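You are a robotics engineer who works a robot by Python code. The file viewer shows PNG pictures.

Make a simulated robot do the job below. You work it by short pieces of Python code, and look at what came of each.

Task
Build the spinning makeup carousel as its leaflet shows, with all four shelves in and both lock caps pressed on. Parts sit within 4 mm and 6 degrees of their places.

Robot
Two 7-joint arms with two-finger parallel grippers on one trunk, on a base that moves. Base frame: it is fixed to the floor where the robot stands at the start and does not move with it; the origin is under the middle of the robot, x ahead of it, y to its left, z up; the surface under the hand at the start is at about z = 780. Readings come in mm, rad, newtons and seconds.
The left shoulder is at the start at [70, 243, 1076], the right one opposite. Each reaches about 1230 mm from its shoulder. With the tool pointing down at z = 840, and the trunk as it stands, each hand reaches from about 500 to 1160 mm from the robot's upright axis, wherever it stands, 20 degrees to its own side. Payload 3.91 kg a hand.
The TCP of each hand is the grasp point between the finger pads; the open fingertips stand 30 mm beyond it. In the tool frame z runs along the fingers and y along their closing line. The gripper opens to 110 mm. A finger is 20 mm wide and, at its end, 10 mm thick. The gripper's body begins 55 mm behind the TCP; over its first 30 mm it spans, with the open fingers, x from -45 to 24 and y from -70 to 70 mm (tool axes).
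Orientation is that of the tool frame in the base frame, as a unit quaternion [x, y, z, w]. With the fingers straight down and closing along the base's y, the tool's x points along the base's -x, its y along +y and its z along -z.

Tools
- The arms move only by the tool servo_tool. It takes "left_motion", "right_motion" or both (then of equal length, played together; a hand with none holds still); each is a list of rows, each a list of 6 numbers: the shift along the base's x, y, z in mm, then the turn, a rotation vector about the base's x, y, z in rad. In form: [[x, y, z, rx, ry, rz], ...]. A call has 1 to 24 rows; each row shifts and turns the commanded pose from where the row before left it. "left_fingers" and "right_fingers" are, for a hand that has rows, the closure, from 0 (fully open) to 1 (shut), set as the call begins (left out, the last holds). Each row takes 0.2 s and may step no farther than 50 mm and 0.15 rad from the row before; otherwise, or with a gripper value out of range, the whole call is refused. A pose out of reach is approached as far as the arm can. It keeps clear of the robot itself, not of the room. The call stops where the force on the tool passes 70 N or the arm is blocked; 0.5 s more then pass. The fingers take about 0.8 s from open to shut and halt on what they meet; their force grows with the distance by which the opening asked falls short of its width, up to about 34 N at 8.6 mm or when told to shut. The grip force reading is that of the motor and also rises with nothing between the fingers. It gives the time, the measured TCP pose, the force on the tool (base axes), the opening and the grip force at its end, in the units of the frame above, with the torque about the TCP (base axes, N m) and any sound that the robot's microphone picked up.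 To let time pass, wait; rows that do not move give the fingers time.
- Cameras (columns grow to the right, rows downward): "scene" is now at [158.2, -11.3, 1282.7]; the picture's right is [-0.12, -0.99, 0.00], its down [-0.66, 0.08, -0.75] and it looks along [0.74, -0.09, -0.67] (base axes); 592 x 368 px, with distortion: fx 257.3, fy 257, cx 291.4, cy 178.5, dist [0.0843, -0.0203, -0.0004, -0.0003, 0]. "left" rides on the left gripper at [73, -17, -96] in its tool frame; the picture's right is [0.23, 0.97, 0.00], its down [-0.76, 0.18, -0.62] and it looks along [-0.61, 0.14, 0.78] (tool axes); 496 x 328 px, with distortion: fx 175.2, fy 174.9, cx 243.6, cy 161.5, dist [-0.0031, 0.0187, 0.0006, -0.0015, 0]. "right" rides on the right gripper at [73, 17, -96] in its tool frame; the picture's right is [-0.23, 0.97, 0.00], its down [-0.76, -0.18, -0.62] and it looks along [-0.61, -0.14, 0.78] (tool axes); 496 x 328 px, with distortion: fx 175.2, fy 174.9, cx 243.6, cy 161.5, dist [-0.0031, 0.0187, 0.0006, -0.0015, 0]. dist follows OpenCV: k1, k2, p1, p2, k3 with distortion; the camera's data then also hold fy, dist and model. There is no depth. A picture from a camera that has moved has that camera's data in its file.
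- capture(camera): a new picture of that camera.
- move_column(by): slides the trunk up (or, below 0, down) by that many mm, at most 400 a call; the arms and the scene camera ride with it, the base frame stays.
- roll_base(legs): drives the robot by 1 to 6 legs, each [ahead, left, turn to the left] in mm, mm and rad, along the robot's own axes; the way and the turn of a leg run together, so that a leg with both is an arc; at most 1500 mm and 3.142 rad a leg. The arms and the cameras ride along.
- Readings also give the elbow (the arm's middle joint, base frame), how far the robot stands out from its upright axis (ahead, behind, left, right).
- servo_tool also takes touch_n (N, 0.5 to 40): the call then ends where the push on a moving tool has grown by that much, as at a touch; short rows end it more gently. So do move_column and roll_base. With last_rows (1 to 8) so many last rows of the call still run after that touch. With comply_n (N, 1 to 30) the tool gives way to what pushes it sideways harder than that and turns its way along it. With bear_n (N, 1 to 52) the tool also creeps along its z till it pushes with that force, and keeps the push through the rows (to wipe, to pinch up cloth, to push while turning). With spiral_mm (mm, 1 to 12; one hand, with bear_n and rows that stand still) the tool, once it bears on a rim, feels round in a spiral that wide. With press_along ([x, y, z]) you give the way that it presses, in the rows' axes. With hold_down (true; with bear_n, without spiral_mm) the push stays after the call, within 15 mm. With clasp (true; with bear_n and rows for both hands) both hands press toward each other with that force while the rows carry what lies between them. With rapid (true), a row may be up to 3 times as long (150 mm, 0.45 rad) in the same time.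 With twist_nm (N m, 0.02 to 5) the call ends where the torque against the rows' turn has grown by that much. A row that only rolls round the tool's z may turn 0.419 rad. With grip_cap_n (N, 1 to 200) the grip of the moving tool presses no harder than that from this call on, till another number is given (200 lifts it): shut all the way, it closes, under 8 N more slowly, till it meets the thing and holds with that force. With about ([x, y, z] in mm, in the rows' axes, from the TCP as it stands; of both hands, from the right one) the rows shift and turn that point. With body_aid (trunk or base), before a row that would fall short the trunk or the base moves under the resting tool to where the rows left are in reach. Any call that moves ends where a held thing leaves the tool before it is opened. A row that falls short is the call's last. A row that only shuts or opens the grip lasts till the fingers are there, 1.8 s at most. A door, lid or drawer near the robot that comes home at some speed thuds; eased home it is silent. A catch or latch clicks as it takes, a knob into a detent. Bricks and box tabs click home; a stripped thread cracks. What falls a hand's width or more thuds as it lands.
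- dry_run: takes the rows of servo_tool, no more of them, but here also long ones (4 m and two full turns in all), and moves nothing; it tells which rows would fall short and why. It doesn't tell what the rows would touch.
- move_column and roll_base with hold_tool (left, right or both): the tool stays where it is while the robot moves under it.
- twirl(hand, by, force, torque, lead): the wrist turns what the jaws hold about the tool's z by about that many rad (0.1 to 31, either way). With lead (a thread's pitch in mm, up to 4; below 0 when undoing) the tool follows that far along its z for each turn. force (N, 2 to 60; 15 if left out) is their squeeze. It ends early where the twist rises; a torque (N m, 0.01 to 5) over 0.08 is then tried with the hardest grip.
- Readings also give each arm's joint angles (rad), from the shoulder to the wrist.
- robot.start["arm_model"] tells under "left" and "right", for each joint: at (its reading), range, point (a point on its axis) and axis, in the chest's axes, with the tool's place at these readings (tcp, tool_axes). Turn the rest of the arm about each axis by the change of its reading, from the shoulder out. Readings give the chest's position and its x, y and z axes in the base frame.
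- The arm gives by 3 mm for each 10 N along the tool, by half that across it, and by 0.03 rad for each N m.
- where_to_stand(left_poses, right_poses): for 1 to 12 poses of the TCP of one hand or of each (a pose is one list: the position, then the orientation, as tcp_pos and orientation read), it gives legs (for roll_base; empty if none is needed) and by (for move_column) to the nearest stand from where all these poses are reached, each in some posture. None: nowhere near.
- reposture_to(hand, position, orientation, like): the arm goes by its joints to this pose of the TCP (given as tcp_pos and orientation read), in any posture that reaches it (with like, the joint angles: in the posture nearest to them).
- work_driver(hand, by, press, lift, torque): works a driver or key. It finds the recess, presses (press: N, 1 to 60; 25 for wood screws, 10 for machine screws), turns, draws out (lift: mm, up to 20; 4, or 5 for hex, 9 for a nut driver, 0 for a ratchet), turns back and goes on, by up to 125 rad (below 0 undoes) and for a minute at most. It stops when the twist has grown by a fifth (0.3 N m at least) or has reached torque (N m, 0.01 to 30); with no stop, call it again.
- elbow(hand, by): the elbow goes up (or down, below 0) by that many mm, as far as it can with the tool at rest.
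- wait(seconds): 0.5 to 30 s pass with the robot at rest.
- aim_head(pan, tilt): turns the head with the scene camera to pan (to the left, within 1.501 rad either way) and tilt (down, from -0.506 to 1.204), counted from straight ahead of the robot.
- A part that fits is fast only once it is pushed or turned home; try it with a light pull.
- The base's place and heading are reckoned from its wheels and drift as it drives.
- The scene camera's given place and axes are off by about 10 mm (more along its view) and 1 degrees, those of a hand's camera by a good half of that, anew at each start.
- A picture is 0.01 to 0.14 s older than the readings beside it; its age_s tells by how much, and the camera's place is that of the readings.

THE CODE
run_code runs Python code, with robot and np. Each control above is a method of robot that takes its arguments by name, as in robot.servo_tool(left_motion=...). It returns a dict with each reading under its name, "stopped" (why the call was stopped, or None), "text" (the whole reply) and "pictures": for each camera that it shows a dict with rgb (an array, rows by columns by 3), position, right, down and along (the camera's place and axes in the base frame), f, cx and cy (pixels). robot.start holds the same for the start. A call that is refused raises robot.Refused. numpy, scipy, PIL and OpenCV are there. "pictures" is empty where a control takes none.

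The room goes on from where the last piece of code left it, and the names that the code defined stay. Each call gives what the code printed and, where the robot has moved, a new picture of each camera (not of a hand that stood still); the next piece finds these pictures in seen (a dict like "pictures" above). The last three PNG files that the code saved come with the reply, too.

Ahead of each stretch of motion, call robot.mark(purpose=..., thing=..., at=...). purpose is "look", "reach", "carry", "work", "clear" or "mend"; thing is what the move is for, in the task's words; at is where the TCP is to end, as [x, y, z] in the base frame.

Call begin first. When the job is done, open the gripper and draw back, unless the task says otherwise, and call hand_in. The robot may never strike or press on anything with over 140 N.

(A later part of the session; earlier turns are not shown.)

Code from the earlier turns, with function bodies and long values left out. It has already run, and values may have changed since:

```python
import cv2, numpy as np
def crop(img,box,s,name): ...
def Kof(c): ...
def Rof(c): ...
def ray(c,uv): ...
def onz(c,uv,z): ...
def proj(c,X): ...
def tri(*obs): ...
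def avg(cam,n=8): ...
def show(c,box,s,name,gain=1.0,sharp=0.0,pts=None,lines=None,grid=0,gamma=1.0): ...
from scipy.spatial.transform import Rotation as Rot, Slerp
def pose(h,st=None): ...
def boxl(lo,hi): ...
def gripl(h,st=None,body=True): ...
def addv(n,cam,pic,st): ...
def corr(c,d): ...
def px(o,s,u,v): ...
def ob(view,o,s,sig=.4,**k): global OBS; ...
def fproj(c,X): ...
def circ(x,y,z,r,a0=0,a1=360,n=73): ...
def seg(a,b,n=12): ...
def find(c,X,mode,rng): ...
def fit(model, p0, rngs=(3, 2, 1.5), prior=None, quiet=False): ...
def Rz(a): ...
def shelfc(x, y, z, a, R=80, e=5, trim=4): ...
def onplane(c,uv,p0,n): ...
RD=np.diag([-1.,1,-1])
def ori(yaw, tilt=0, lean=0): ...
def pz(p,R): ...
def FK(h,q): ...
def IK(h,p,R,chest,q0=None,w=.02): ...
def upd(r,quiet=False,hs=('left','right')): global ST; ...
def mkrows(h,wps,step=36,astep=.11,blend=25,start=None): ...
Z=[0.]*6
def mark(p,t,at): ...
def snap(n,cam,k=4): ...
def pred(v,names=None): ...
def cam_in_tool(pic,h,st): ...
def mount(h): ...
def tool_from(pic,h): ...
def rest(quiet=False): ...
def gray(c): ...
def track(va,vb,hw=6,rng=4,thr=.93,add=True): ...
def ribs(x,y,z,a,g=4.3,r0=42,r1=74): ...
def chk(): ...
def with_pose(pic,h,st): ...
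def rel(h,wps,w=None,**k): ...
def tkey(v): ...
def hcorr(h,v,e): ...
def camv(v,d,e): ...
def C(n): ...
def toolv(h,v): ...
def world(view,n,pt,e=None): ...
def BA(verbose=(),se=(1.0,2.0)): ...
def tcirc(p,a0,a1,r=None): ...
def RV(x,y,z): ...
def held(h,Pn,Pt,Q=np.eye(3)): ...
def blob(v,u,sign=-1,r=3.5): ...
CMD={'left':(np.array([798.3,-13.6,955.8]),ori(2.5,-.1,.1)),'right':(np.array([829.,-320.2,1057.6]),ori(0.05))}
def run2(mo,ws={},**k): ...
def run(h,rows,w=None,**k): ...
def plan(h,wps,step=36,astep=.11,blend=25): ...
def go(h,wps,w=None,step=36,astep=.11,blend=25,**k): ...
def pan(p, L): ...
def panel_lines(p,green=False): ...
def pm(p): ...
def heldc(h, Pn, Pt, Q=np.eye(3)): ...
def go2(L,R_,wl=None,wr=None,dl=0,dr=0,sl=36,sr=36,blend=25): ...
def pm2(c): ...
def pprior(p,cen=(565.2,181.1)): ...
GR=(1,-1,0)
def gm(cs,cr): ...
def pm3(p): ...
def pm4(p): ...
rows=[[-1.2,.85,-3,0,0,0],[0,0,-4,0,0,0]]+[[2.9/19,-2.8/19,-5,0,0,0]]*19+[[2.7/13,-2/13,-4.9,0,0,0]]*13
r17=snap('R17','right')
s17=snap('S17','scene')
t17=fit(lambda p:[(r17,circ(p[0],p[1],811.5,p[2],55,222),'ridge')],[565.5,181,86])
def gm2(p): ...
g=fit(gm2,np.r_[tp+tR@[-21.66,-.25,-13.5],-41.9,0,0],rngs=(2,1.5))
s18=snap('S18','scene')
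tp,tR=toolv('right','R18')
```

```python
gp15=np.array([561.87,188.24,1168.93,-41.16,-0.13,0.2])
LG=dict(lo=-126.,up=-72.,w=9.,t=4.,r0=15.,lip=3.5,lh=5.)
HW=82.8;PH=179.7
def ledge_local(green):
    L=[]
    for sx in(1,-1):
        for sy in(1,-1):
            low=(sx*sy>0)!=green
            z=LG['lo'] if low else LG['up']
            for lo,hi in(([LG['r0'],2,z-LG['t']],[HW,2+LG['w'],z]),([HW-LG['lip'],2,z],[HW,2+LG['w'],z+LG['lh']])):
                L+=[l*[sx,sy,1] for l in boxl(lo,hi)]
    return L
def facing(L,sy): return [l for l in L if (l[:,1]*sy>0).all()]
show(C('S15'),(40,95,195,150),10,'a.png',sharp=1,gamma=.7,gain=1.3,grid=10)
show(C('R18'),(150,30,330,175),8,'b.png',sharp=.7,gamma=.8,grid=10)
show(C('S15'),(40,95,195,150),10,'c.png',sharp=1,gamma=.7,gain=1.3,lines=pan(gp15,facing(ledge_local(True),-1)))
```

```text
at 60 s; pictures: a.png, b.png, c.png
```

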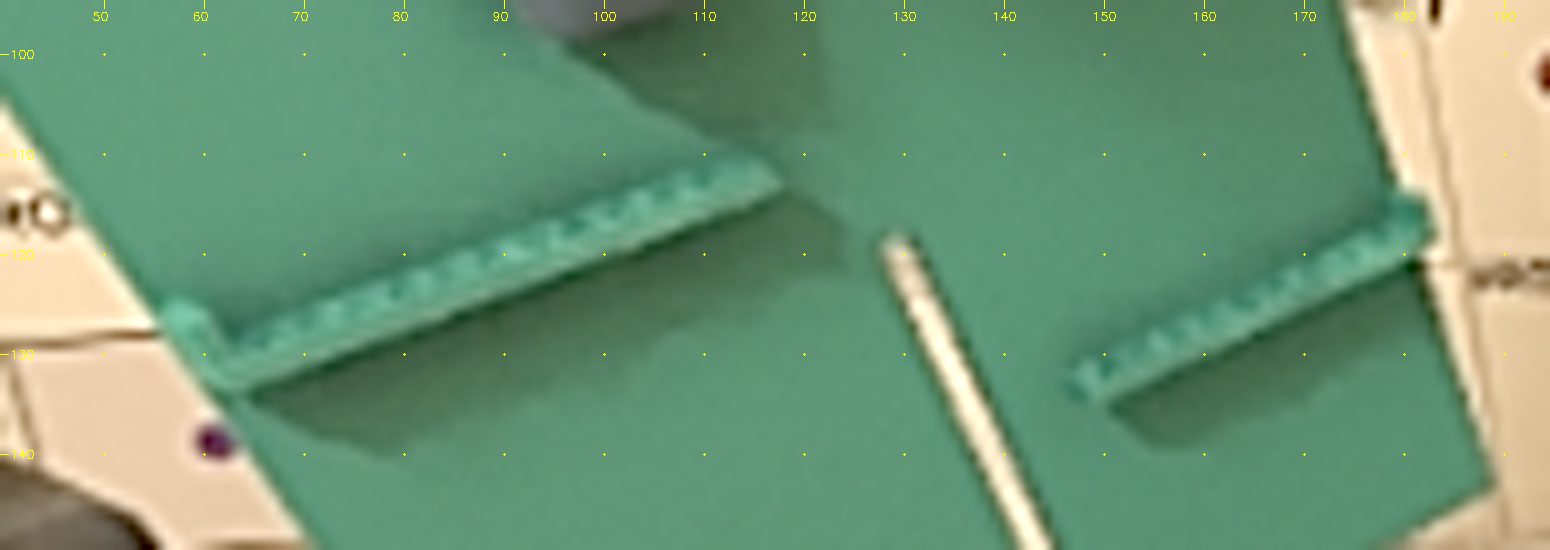

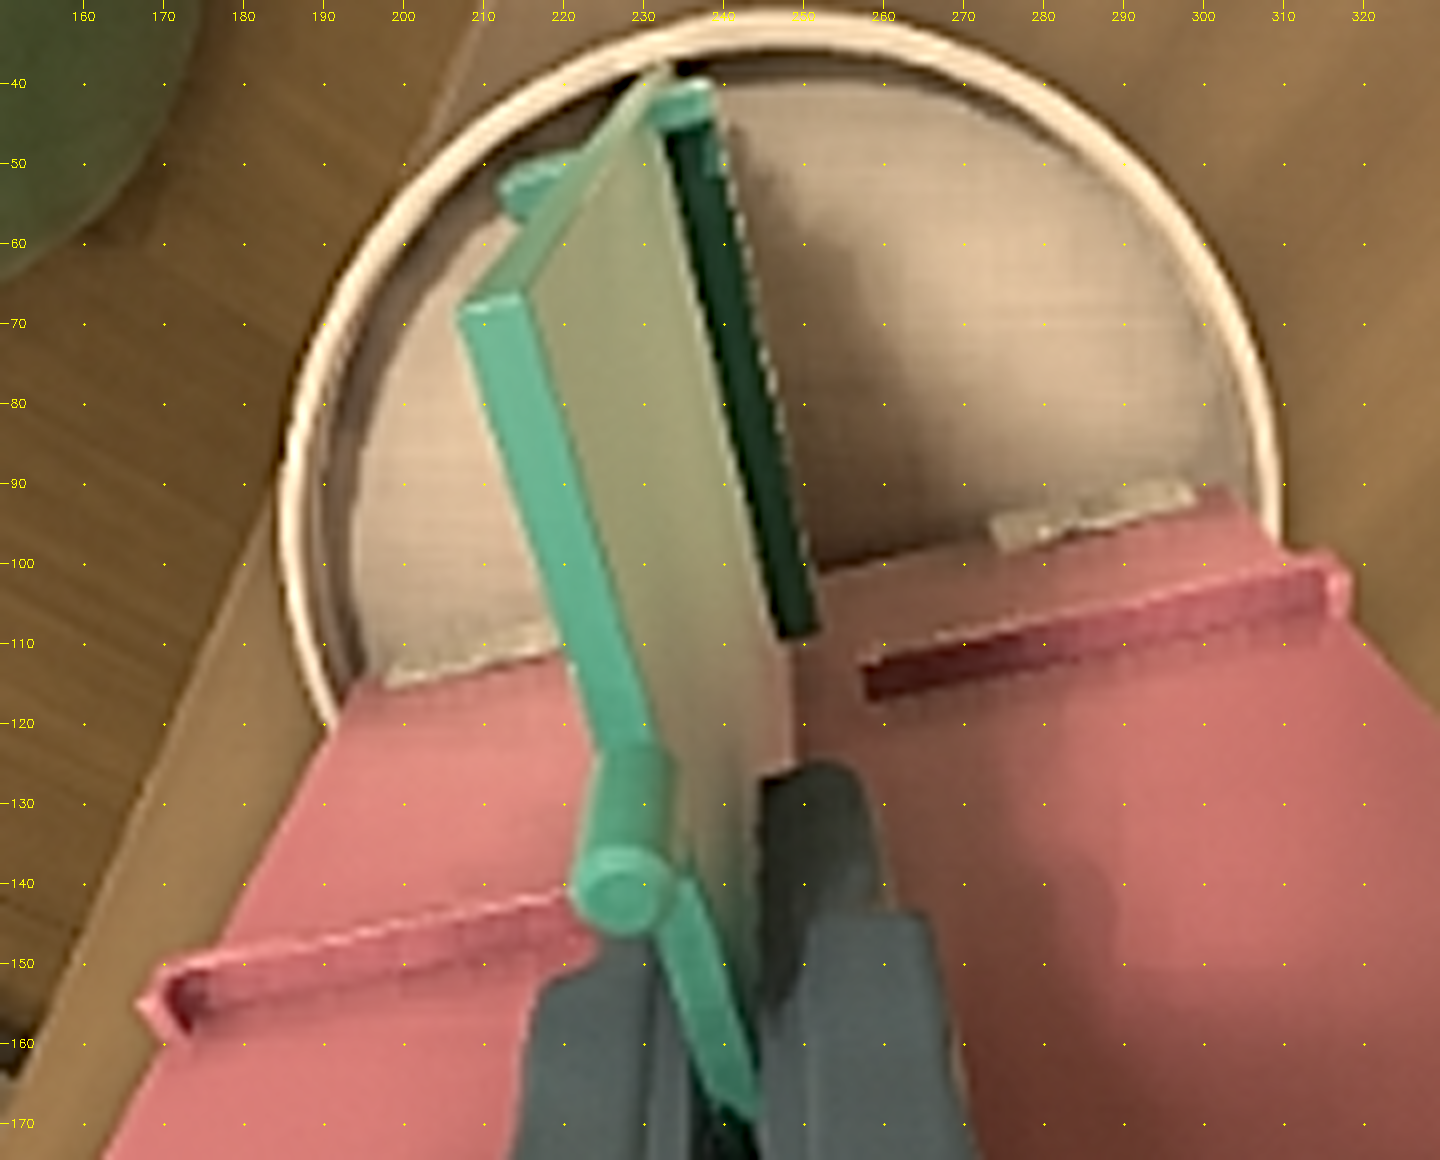

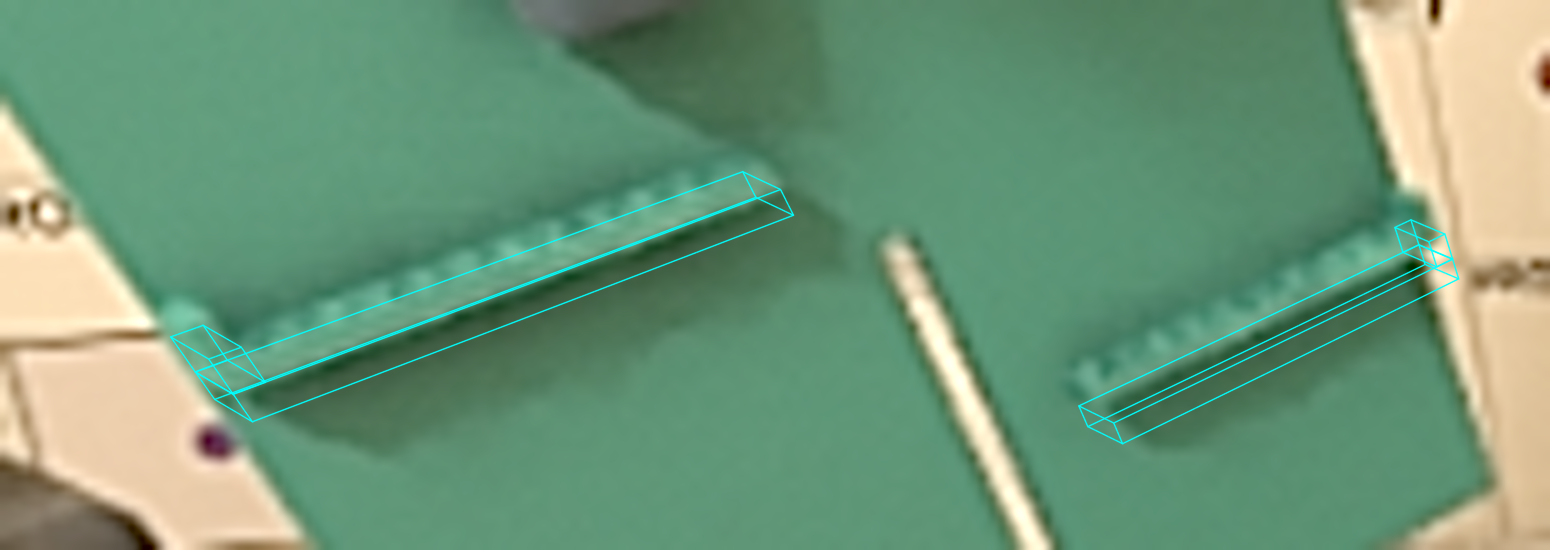

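```python
LG.update(lo=-119.5,up=-69.5,w=7.,t=3.,r0=14.,lip=3.,lh=6.)
show(C('S15'),(40,95,195,150),10,'c.png',sharp=1,gamma=.7,gain=1.3,lines=pan(gp15,facing(ledge_local(True),-1)))
def asm_lines(a,which='all'):
    pp_=np.array([a[0],a[1],a[2],a[3],0,0]);gg=pp_-[0,0,0,90,0,0]
    return pan(pp_,ledge_local(False)+boxl([-HW,-2,-PH],[HW,2,0]))+pan(gg,ledge_local(True)+boxl([-HW,-2,-PH],[HW,2,0]))
show(C('R18'),(150,30,330,175),8,'b.png',sharp=.7,gamma=.8,lines=asm_lines([565.8,181.2,975.5,48.3]))
# shelf shape from the close views of B (L3..L5, L11) and A (L13)
def shelf_edges(p,Ro,eo,t):
    o=shelfc(p[0],p[1],p[3],p[2],Ro,eo,8);i=shelfc(p[0],p[1],p[3],p[2],Ro-t,eo+t,8);return o,i
l13=C('L13');s0=C('S0')
fa=fit(lambda p:[(c,l,'ridge') for c in(l13,s0) for l in shelfc(p[0],p[1],p[3],p[2],p[4],p[5])],[603.5,325.8,144.7,795,77,4.5])
l4=C('L4');l11=C('L11')
def mb(p):
    L=shelfc(p[0],p[1],p[3],p[2],p[4],p[5]);return [(s0,l,'ridge') for l in L]+[(c,l,'ridge') for c in(l4,l11) for l in(L[1][6:],L[2][12:])]
fb=fit(mb,[515.5,84,-42.6,795,77,4.5],rngs=(4,3,2),prior=lambda p:[(p[4]-fa[4])/.5])
show(l4,(150,0,300,110),9,'a.png',sharp=1,lines=shelfc(fb[0],fb[1],fb[3],fb[2],fb[4]+1.5,fb[5]-1.5,0)+shelfc(fb[0],fb[1],fb[3],fb[2],fb[4]-1.5,fb[5]+1.5,0)+shelfc(fb[0],fb[1],783,fb[2],fb[4]-1.5,fb[5]+1.5,0))
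```

```text
fit [602.52 325.95 144.69 794.98  75.82   3.8 ] med 0.11 n 109 sd [1.1  0.76 0.16 0.28 1.24 0.93]
fit [515.76  83.6  -42.94 795.33  75.83   3.76] med 0.20 n 96 sd [0.32 0.24 0.32 0.74 0.15 0.21]
at 60 s; pictures: c.png, b.png, a.png
```

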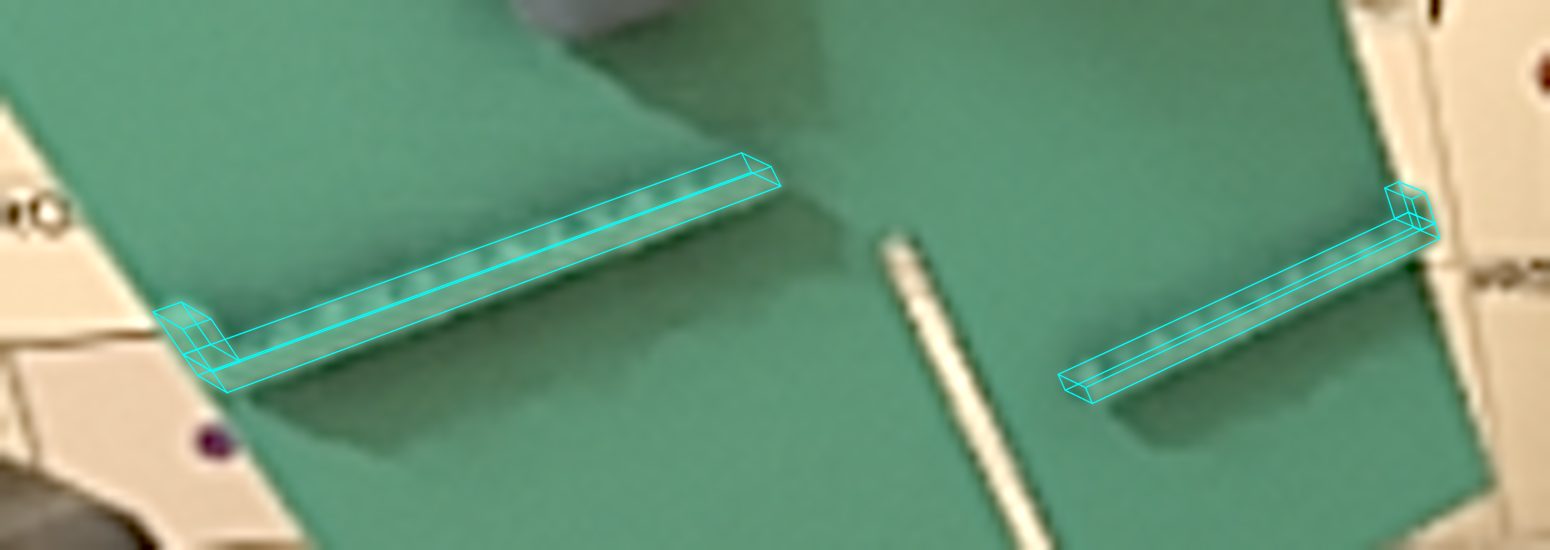

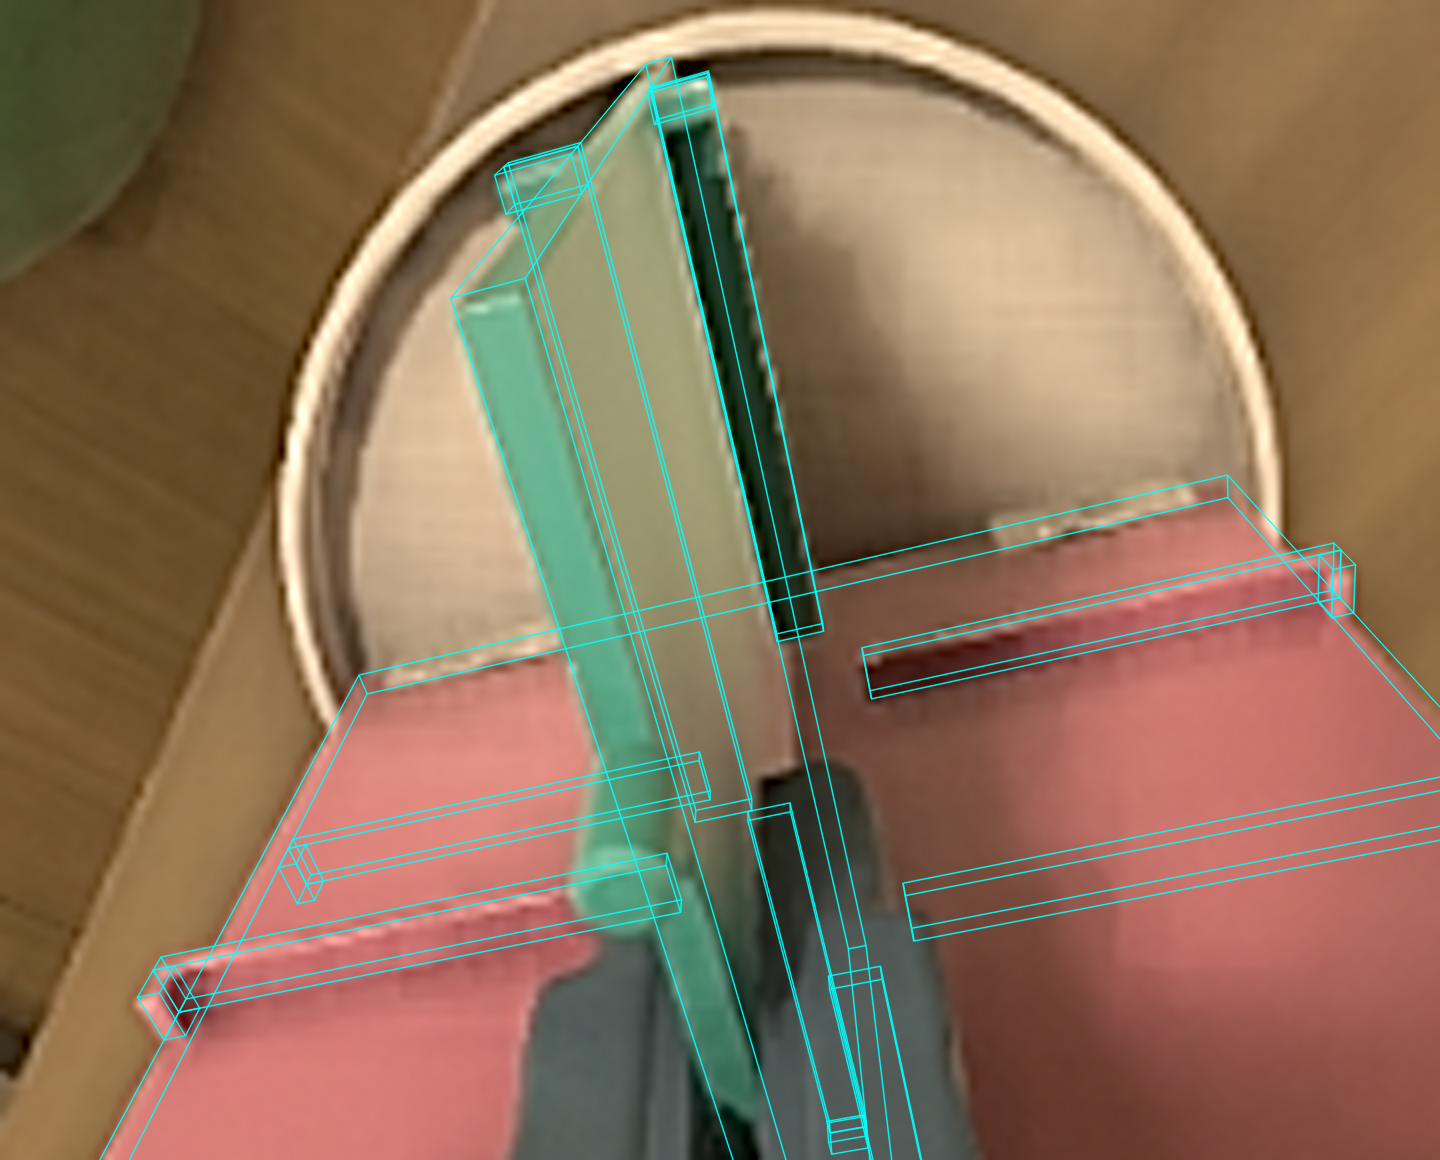

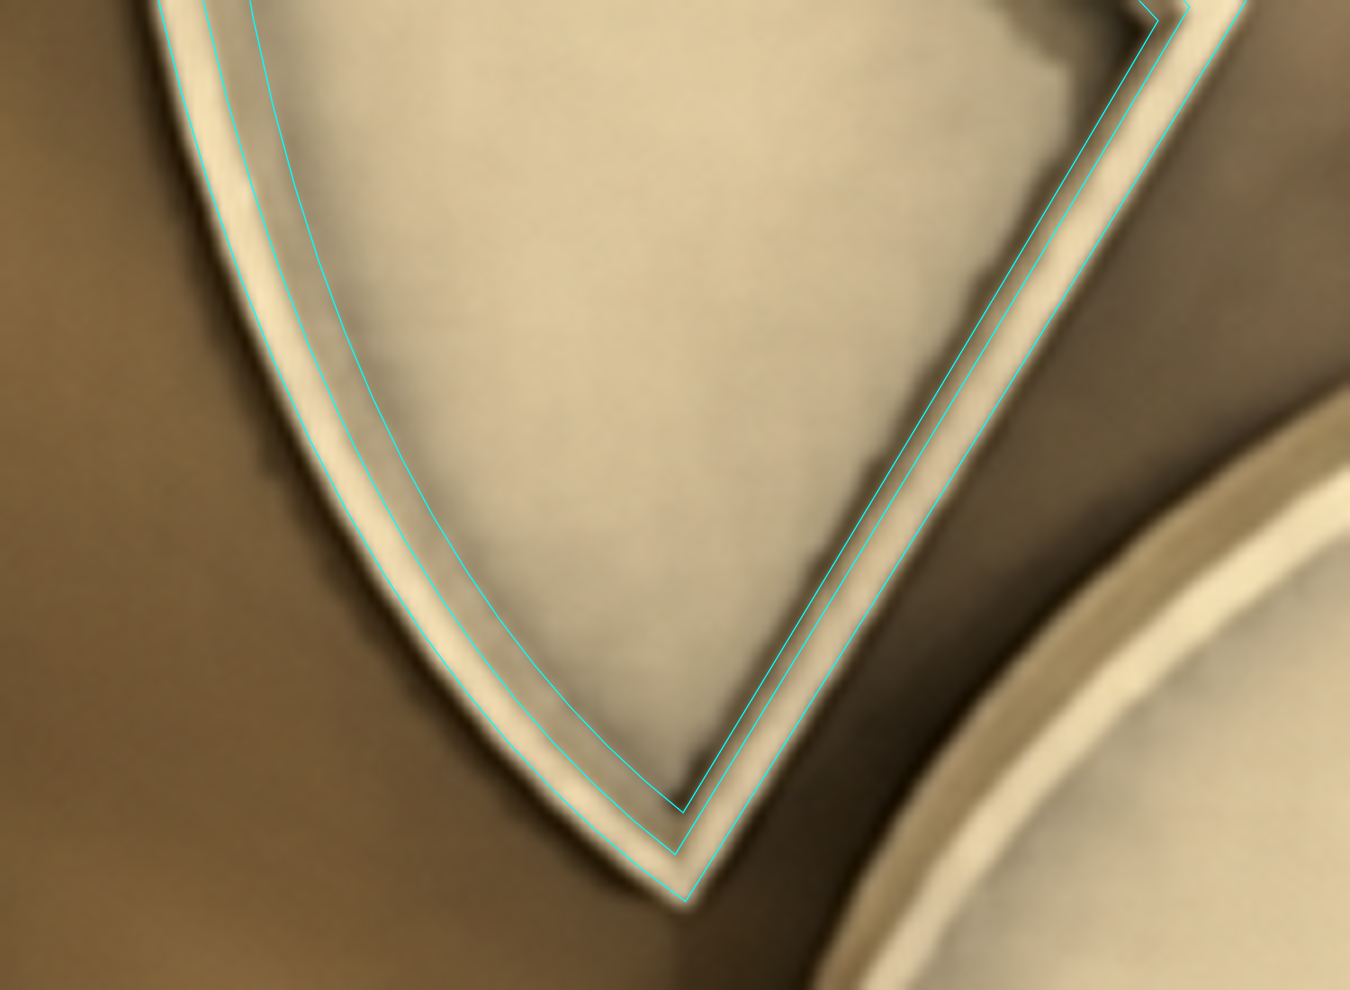

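```python
mark('clear','green panel',[550,195,1035])
run('right',[Z],w=22)
p,R=CMD['right']
SR,SE=75.8,3.8
def gpt(f,z): return np.array([f[0],f[1],z])+Rz(f[2])@[SR,0,0]
print(gpt(fa,815),gpt(fb,815))
mark('reach','first low shelf',gpt(fa,815))
go2([gpt(fa,826)+[0,1,0]],[p+[0,0,80],([565,60,1038],ori(30)),(gpt(fb,960),ori(47)),gpt(fb,885)],dl=9,sl=24,blend=22)
r=run('left',[[0,0,-4,0,0,0],[0,0,-4,0,0,0],[0,0,-3,0,0,0]],touch_n=3)
rest()
l19=snap('L19','left');r19=snap('R19','right');s19=snap('S19','scene')
def shelf_lines(f,z=795): return shelfc(f[0],f[1],z,f[2],SR+1.5,SE-1.5,0)+shelfc(f[0],f[1],z,f[2],SR-1.5,SE+1.5,0)
show(l19,(100,0,380,200),5,'a.png',sharp=1,lines=shelf_lines(fa)+gripl('left',body=False))
show(r19,(150,0,496,220),4.5,'b.png',sharp=.5,lines=shelf_lines(fb))
show(s19,(90,110,250,280),6,'c.png',sharp=1,gamma=.8,lines=asm_lines([565.5,181.2,976,48.3]))
```

```text
right [549.5 194.3 960.6] ypr [-41.84  -0.04   0.11] w 21.6 g 0.0 F [1.0, -1.1, 0.0] M [0.03, 0.02, -0.03]
  t 61.2 stopped: None {'left_mean force': [0.06, 0.19, 0.18], 'right_mean force': [0.35, 0.56, -0.57], "right joints allow a turn about the tool's z of": [4.363, -2.269]}
[540.66 369.76 815.  ] [571.24  31.96 815.  ]
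left [540.9 369.6 827.2] ypr [54.67  0.15  0.05] w 21.4 g 0.0 F [-0.5, 0.8, -0.3] M [0.0, 0.05, 0.01]
right [568.8  31.4 885.3] ypr [47.03 -0.06  0.15] w 21.6 g 0.1 F [-0.2, -0.2, -0.7] M [0.0, -0.03, 0.05]
  t 65.7 stopped: None {"left joints allow a turn about the tool's z of": [4.887, -1.047], "right joints allow a turn about the tool's z of": [5.236, -0.524]}
left [539.7 369.4 815.1] ypr [54.67  0.21  0.15] w 21.4 g 0.1 F [0.8, -0.2, 1.2] M [0.03, 0.03, -0.02]
  t 66.7 stopped: None {"left joints allow a turn about the tool's z of": [4.887, -1.047]}
rest left [540.68 369.21 816.28] ypr [54.54  0.11  0.2 ] moved [ 0.98 -0.19  1.18]
rest right [569.25  33.26 886.21] ypr [47.08  0.02  0.14] moved [0.35 2.16 0.91]
at 67 s; pictures: scene, right, left, a.png, b.png, c.png
```

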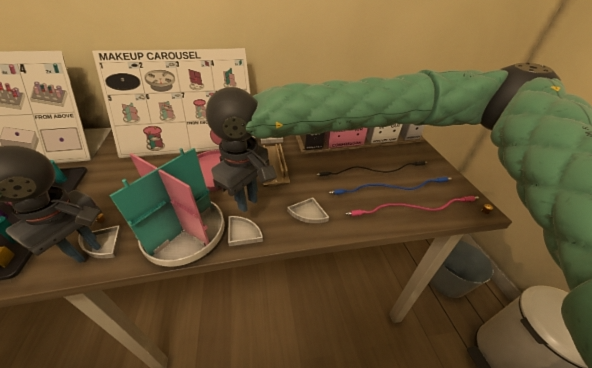

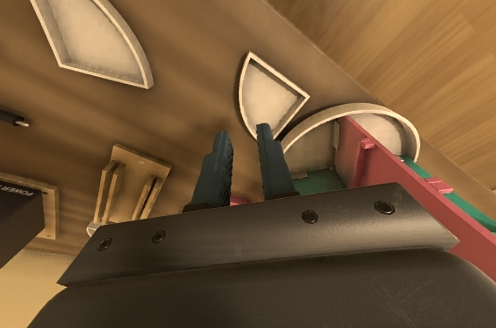

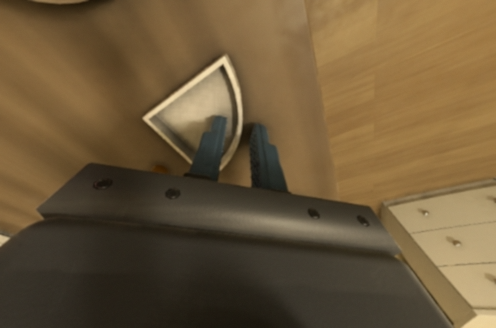

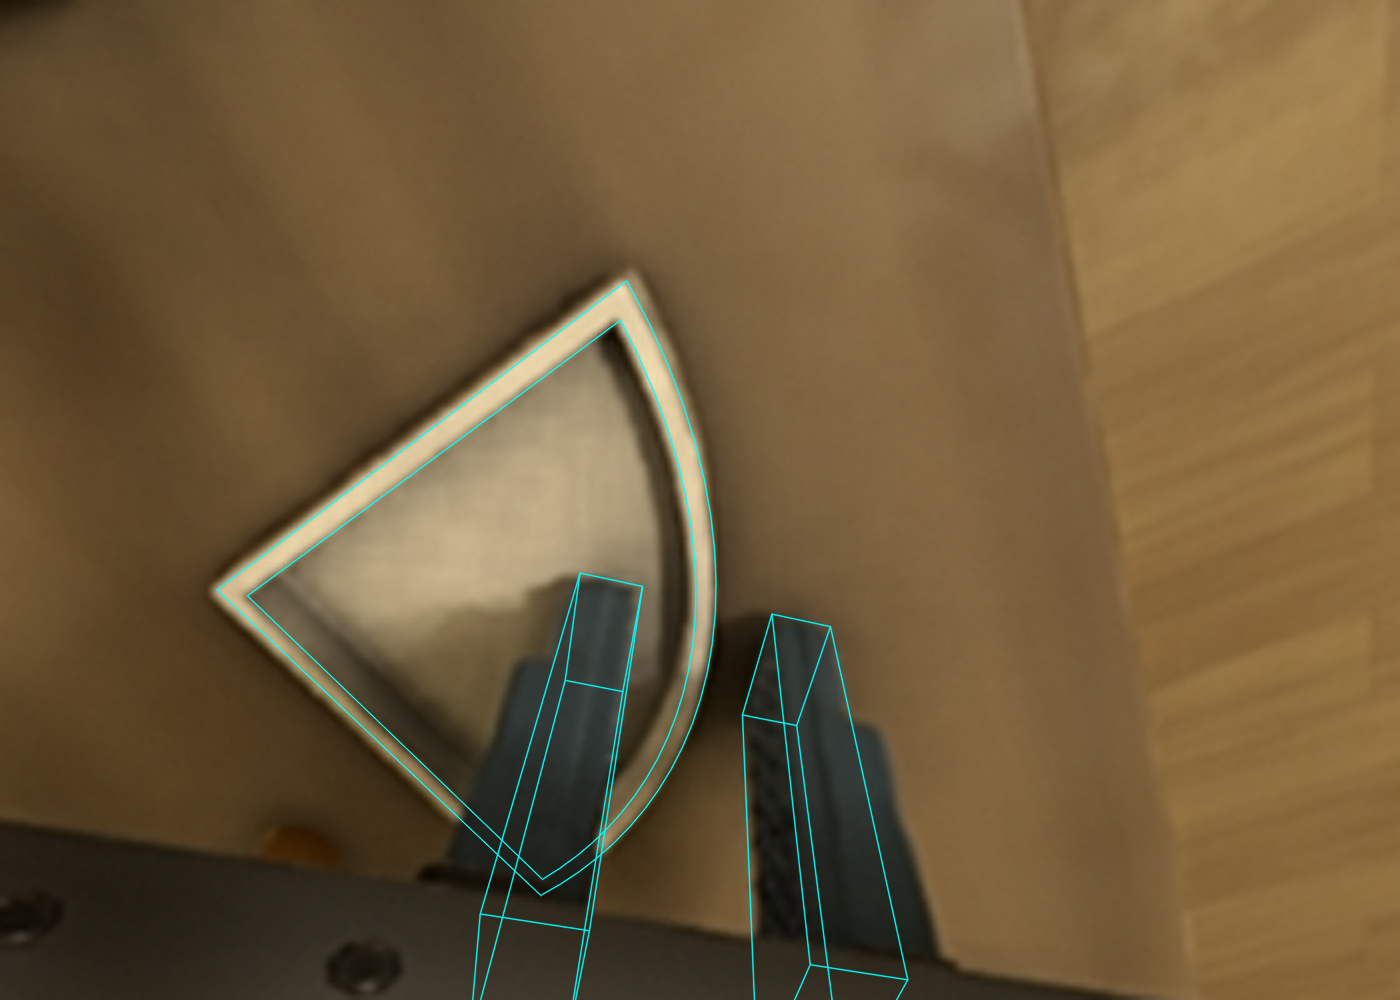

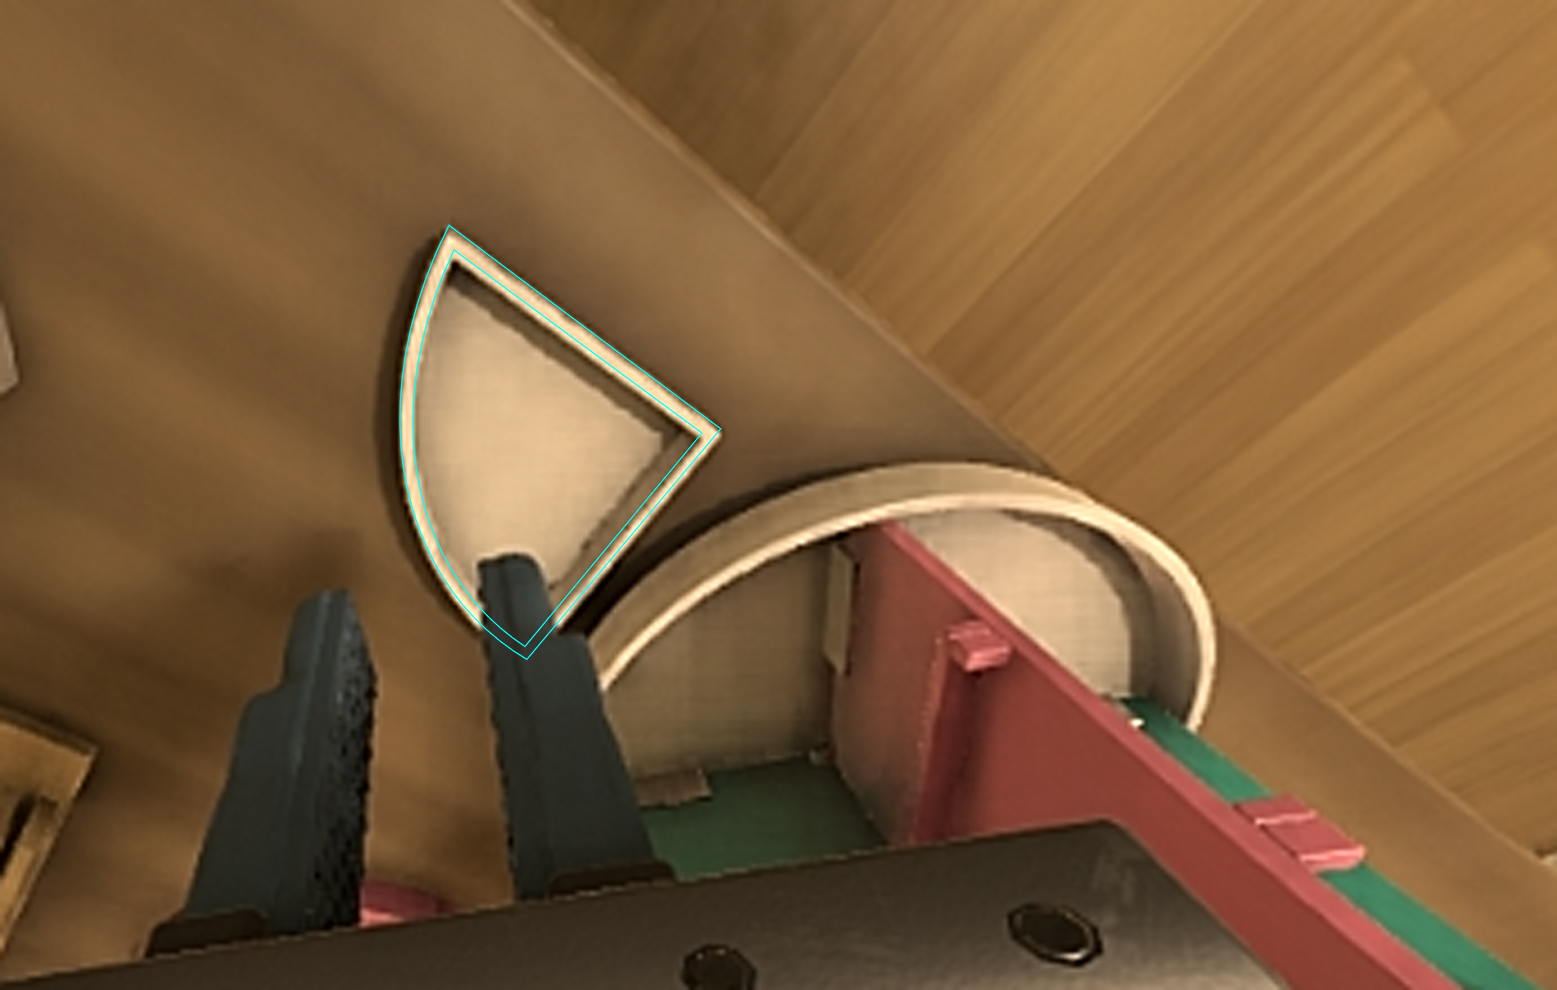

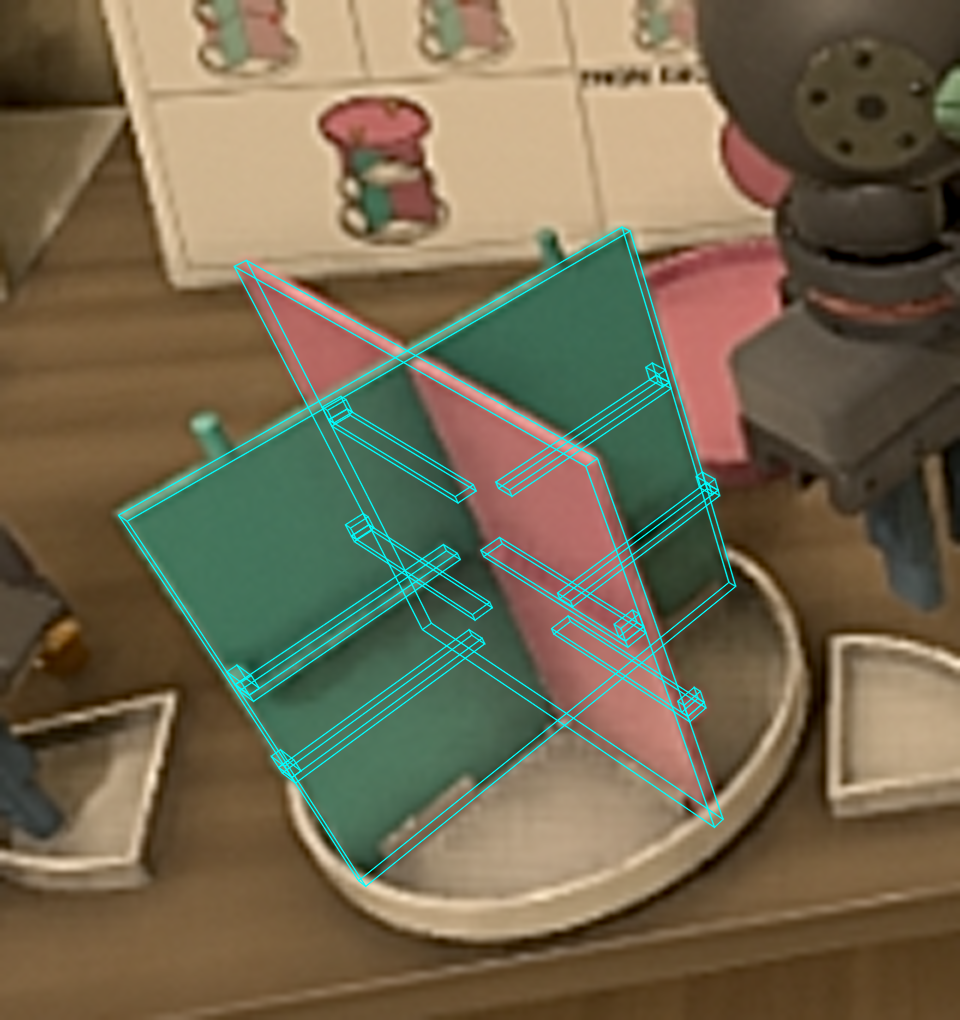

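```python
r=run('left',[Z],w=0)
def shelf_local(trim=4): return [l@Rz(-45).T for l in shelfc(0,0,0,45,SR,SE,trim)]
def place_pose(inh,asm,beta,level,out=0,up=0,tilt=0,side=0):
    # inh: (origin, axes) of the shelf in the tool frame
    Rs=Rz(beta)@RV(0,tilt,0)
    cw=np.array([asm[0],asm[1],level+up])+Rz(beta)@[57.7+out,side,0]
    o=cw-Rs@[56.3,0,-15]
    Rt=Rs@inh[1].T
    return (o-Rt@inh[0],Rt)
def inh_nom(s): return (np.array([0,-s*SR,20.5]),np.array([[0,s,0],[s,0,0],[0,0,-1.]]).T)
ASM=[565.5,181.2,976,48.3];LO,UP=856.4,906.4
ih=inh_nom(1);print(np.linalg.det(ih[1]))
pp_=lambda **k:place_pose(ih,ASM,ASM[3]+45,LO,**k)
print(pp_(tilt=6)[0],Rot.from_matrix(pp_(tilt=6)[1]@RD.T).as_euler('ZXY',degrees=True))
mark('carry','first low shelf onto its ledges',pp_(tilt=6)[0])
p,R=CMD['left']
if r['left_gripper_width']>1.5:
    go('left',[p+[0,0,40],pp_(out=55,up=13,tilt=6),pp_(out=13,up=12,tilt=6)],step=20,astep=.09,blend=18)
rest()
l20=snap('L20','left');s20=snap('S20','scene')
def shelf_world(p,R,inh,L): return [(l@inh[1].T+inh[0])@R.T+p for l in L]
show(l20,(0,0,330,220),5,'a.png',sharp=1,gamma=.8,lines=shelf_world(*pose('left'),ih,shelf_local(0))+asm_lines(ASM))
show(l20,(0,0,330,220),5,'b.png',sharp=1,gamma=.8)
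```

```text
left [539.5 369.4 815.4] ypr [54.67  0.21  0.15] w 1.8 g 34.5 F [0.3, -0.6, 0.4] M [0.03, 0.0, 0.01]
  t 67.2 stopped: None {'left_mean force': [-0.09, 0.12, -0.19], 'right_mean force': [-0.21, -0.08, 0.09], "left joints allow a turn about the tool's z of": [4.887, -1.047]}
1.0
[560.85 261.87 889.67] [ 3.3 -6.  -0. ]
left [560.  272.6 901.5] ypr [ 3.45 -5.96  0.06] w 1.8 g 33.9 F [0.1, -0.3, -0.1] M [0.02, 0.02, 0.01]
  t 70.9 stopped: None {"left joints allow a turn about the tool's z of": [4.189, -1.745]}
rest left [561.08 273.29 902.2 ] ypr [ 3.37 -5.98  0.11] moved [1.08 0.69 0.7 ]
rest right [569.05  33.44 886.3 ] ypr [47.09  0.    0.15] moved [0.25 2.14 1.  ]
at 71 s; pictures: scene, left, a.png, b.png
```

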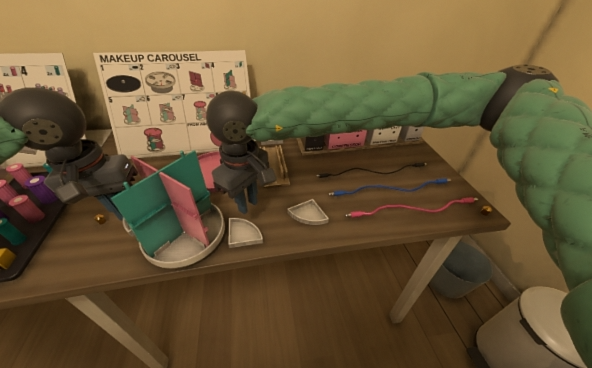

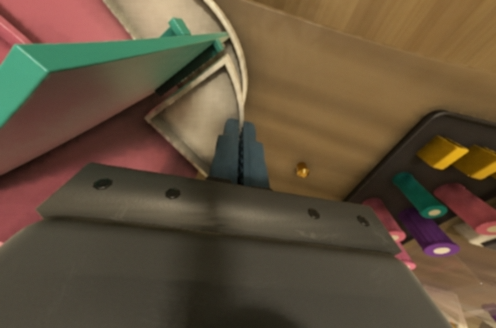

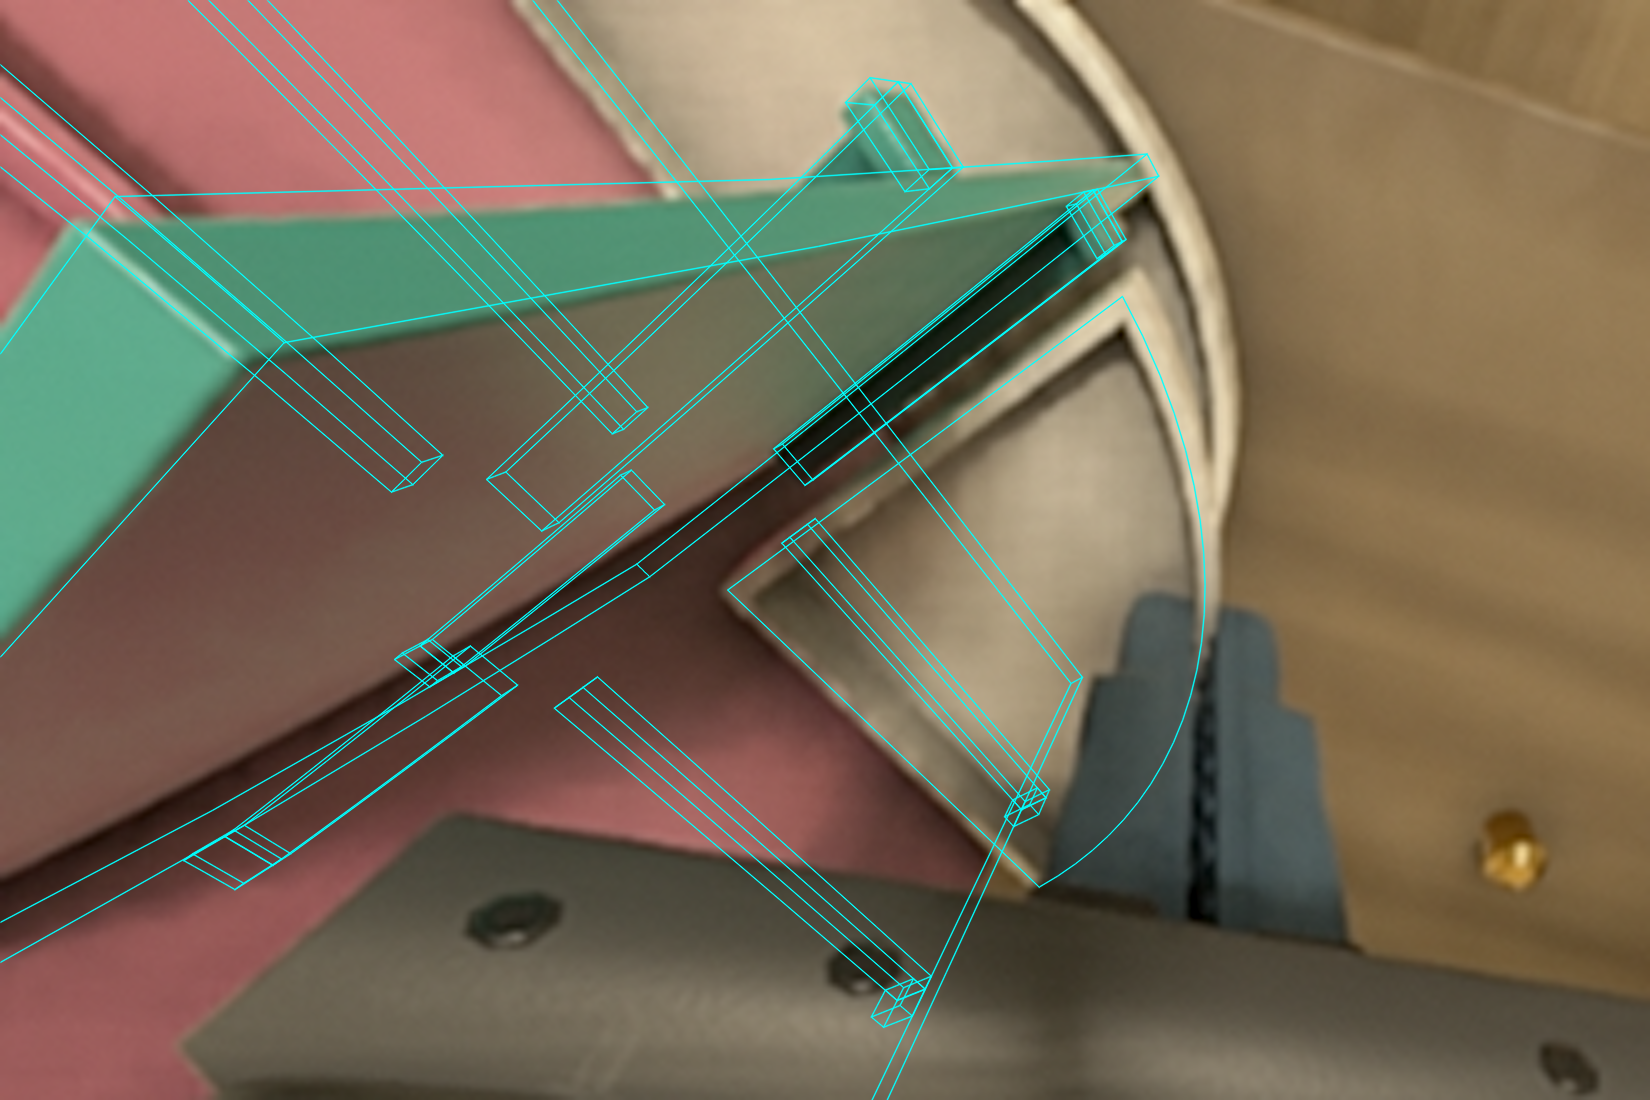

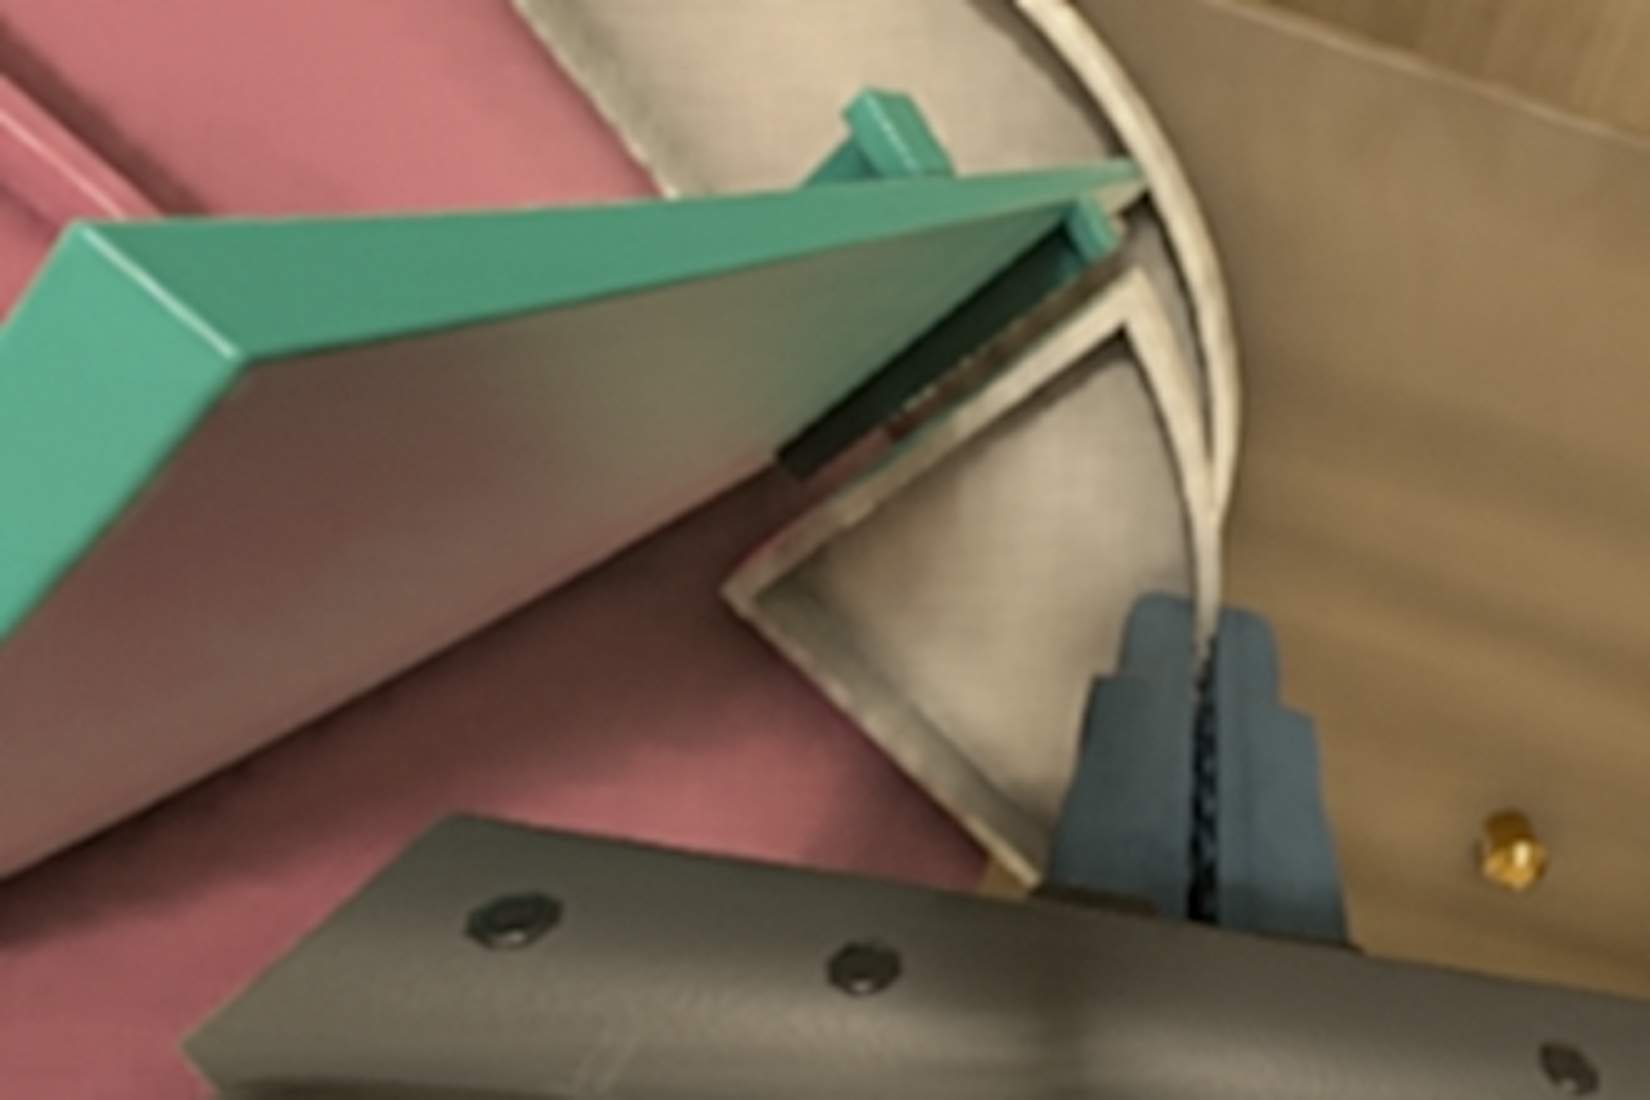

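```python
def inh_from(q,s):
    o,A=inh_nom(s);g=np.array([0,0,20.5]);Q=RV(*q[3:6])
    return (g+q[:3]+Q@(o-g),Q@A)
def sh_edges(d,trim=8): return [l@Rz(-45).T for l in shelfc(0,0,0,45,SR+d,SE-d,trim)]
def fit_inhand(v,h,s,name=None):
    c=C(v);p,R=toolv(h,v);o,A=inh_nom(s)
    L=[]
    for d in(1.5,-1.5):
        for k,l in enumerate(sh_edges(d)):
            t=l@A.T+o
            if k==2: L.append(l[t[:,0]>22])
            elif t[:,0].mean()>0: L.append(l)
            elif d>0: L.append(l[:11])
    q=fit(lambda q:[(c,l,'edge') for l in shelf_world(p,R,inh_from(q,s),L)],np.zeros(6),rngs=(2.5,2,1.5,1.5),prior=lambda q:q/np.array([6,1.5,4,3,3,6]))
    return inh_from(q,s)
def A2W(a,L): return [np.array(l,float)@Rz(a[3]).T+a[:3] for l in L]   # x along pink, y along green, z from the top
ihA=fit_inhand('L20','left',1)
def am(a):
    return [(l20,l,'edge') for l in A2W(a,[seg([-2,HW,-3],[-2,HW,-50]),seg([2,HW,-3],[2,HW,-90]),seg([-2,HW-1,0],[-2,HW-3,0],5),seg([2,HW-1,0],[2,HW-9,0],8),seg([9,18,-119.6],[9,70,-119.6]),seg([2,18,-119.6],[2,70,-119.6])])]+[(l20,circ(a[0],a[1],a[2]-164.5,86,105,150,20),'ridge')]+[(l20,l,'ridge') for l in A2W(a,[seg([-52,9,-69.8],[-64,9,-69.8])])]
a20=fit(am,[566.2,180.6,976,48.3],rngs=(5,4,3,2),prior=lambda a:(a-np.array(ASM))/[5,5,2,1])
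show(l20,(0,0,330,220),5,'a.png',sharp=1,gamma=.8,lines=shelf_world(*pose('left'),ihA,sh_edges(1.5,0)+sh_edges(-1.5,0))+[x[1] for x in am(a20)])
def asm_scene(c,a0):
    def m(a):
        L=A2W(a,[seg([2,HW,-50],[2,HW,-5]),seg([2,-HW,-55],[2,-HW,-5])*[-1,1,1],seg([2,62,0],[2,80,0],8),seg([2,-62,0],[2,-80,0],8),seg([2,-10,0],[2,-48,0]),seg([HW,2,-50],[HW,2,-5]),seg([-HW,-2,-55],[-HW,-2,-5]),seg([10,-2,0],[78,-2,0]),seg([-10,-2,0],[-78,-2,0])])
        return [(c,l,(1,-1,0)) for l in L]
    return fit(m,a0,rngs=(3,2,1.5),prior=lambda a:[(a[2]-976.3)/1])
as20=asm_scene(s20,ASM);asm_scene(s19,ASM)
```

```text
fit [-0.29  0.72 -0.71 -0.49  0.15 -0.08] med 0.19 n 62 sd [0.24 0.14 0.98 0.69 0.63 0.21]
fit [565.98 180.48 976.51  48.23] med 0.40 n 85 sd [0.15 0.14 0.09 0.13]
fit [565.75 181.04 977.45  48.27] med 0.19 n 101 sd [0.61 0.33 0.5  0.08]
fit [564.57 180.39 978.15  48.2 ] med 0.11 n 101 sd [0.82 0.42 0.64 0.08]
at 71 s; pictures: a.png
```

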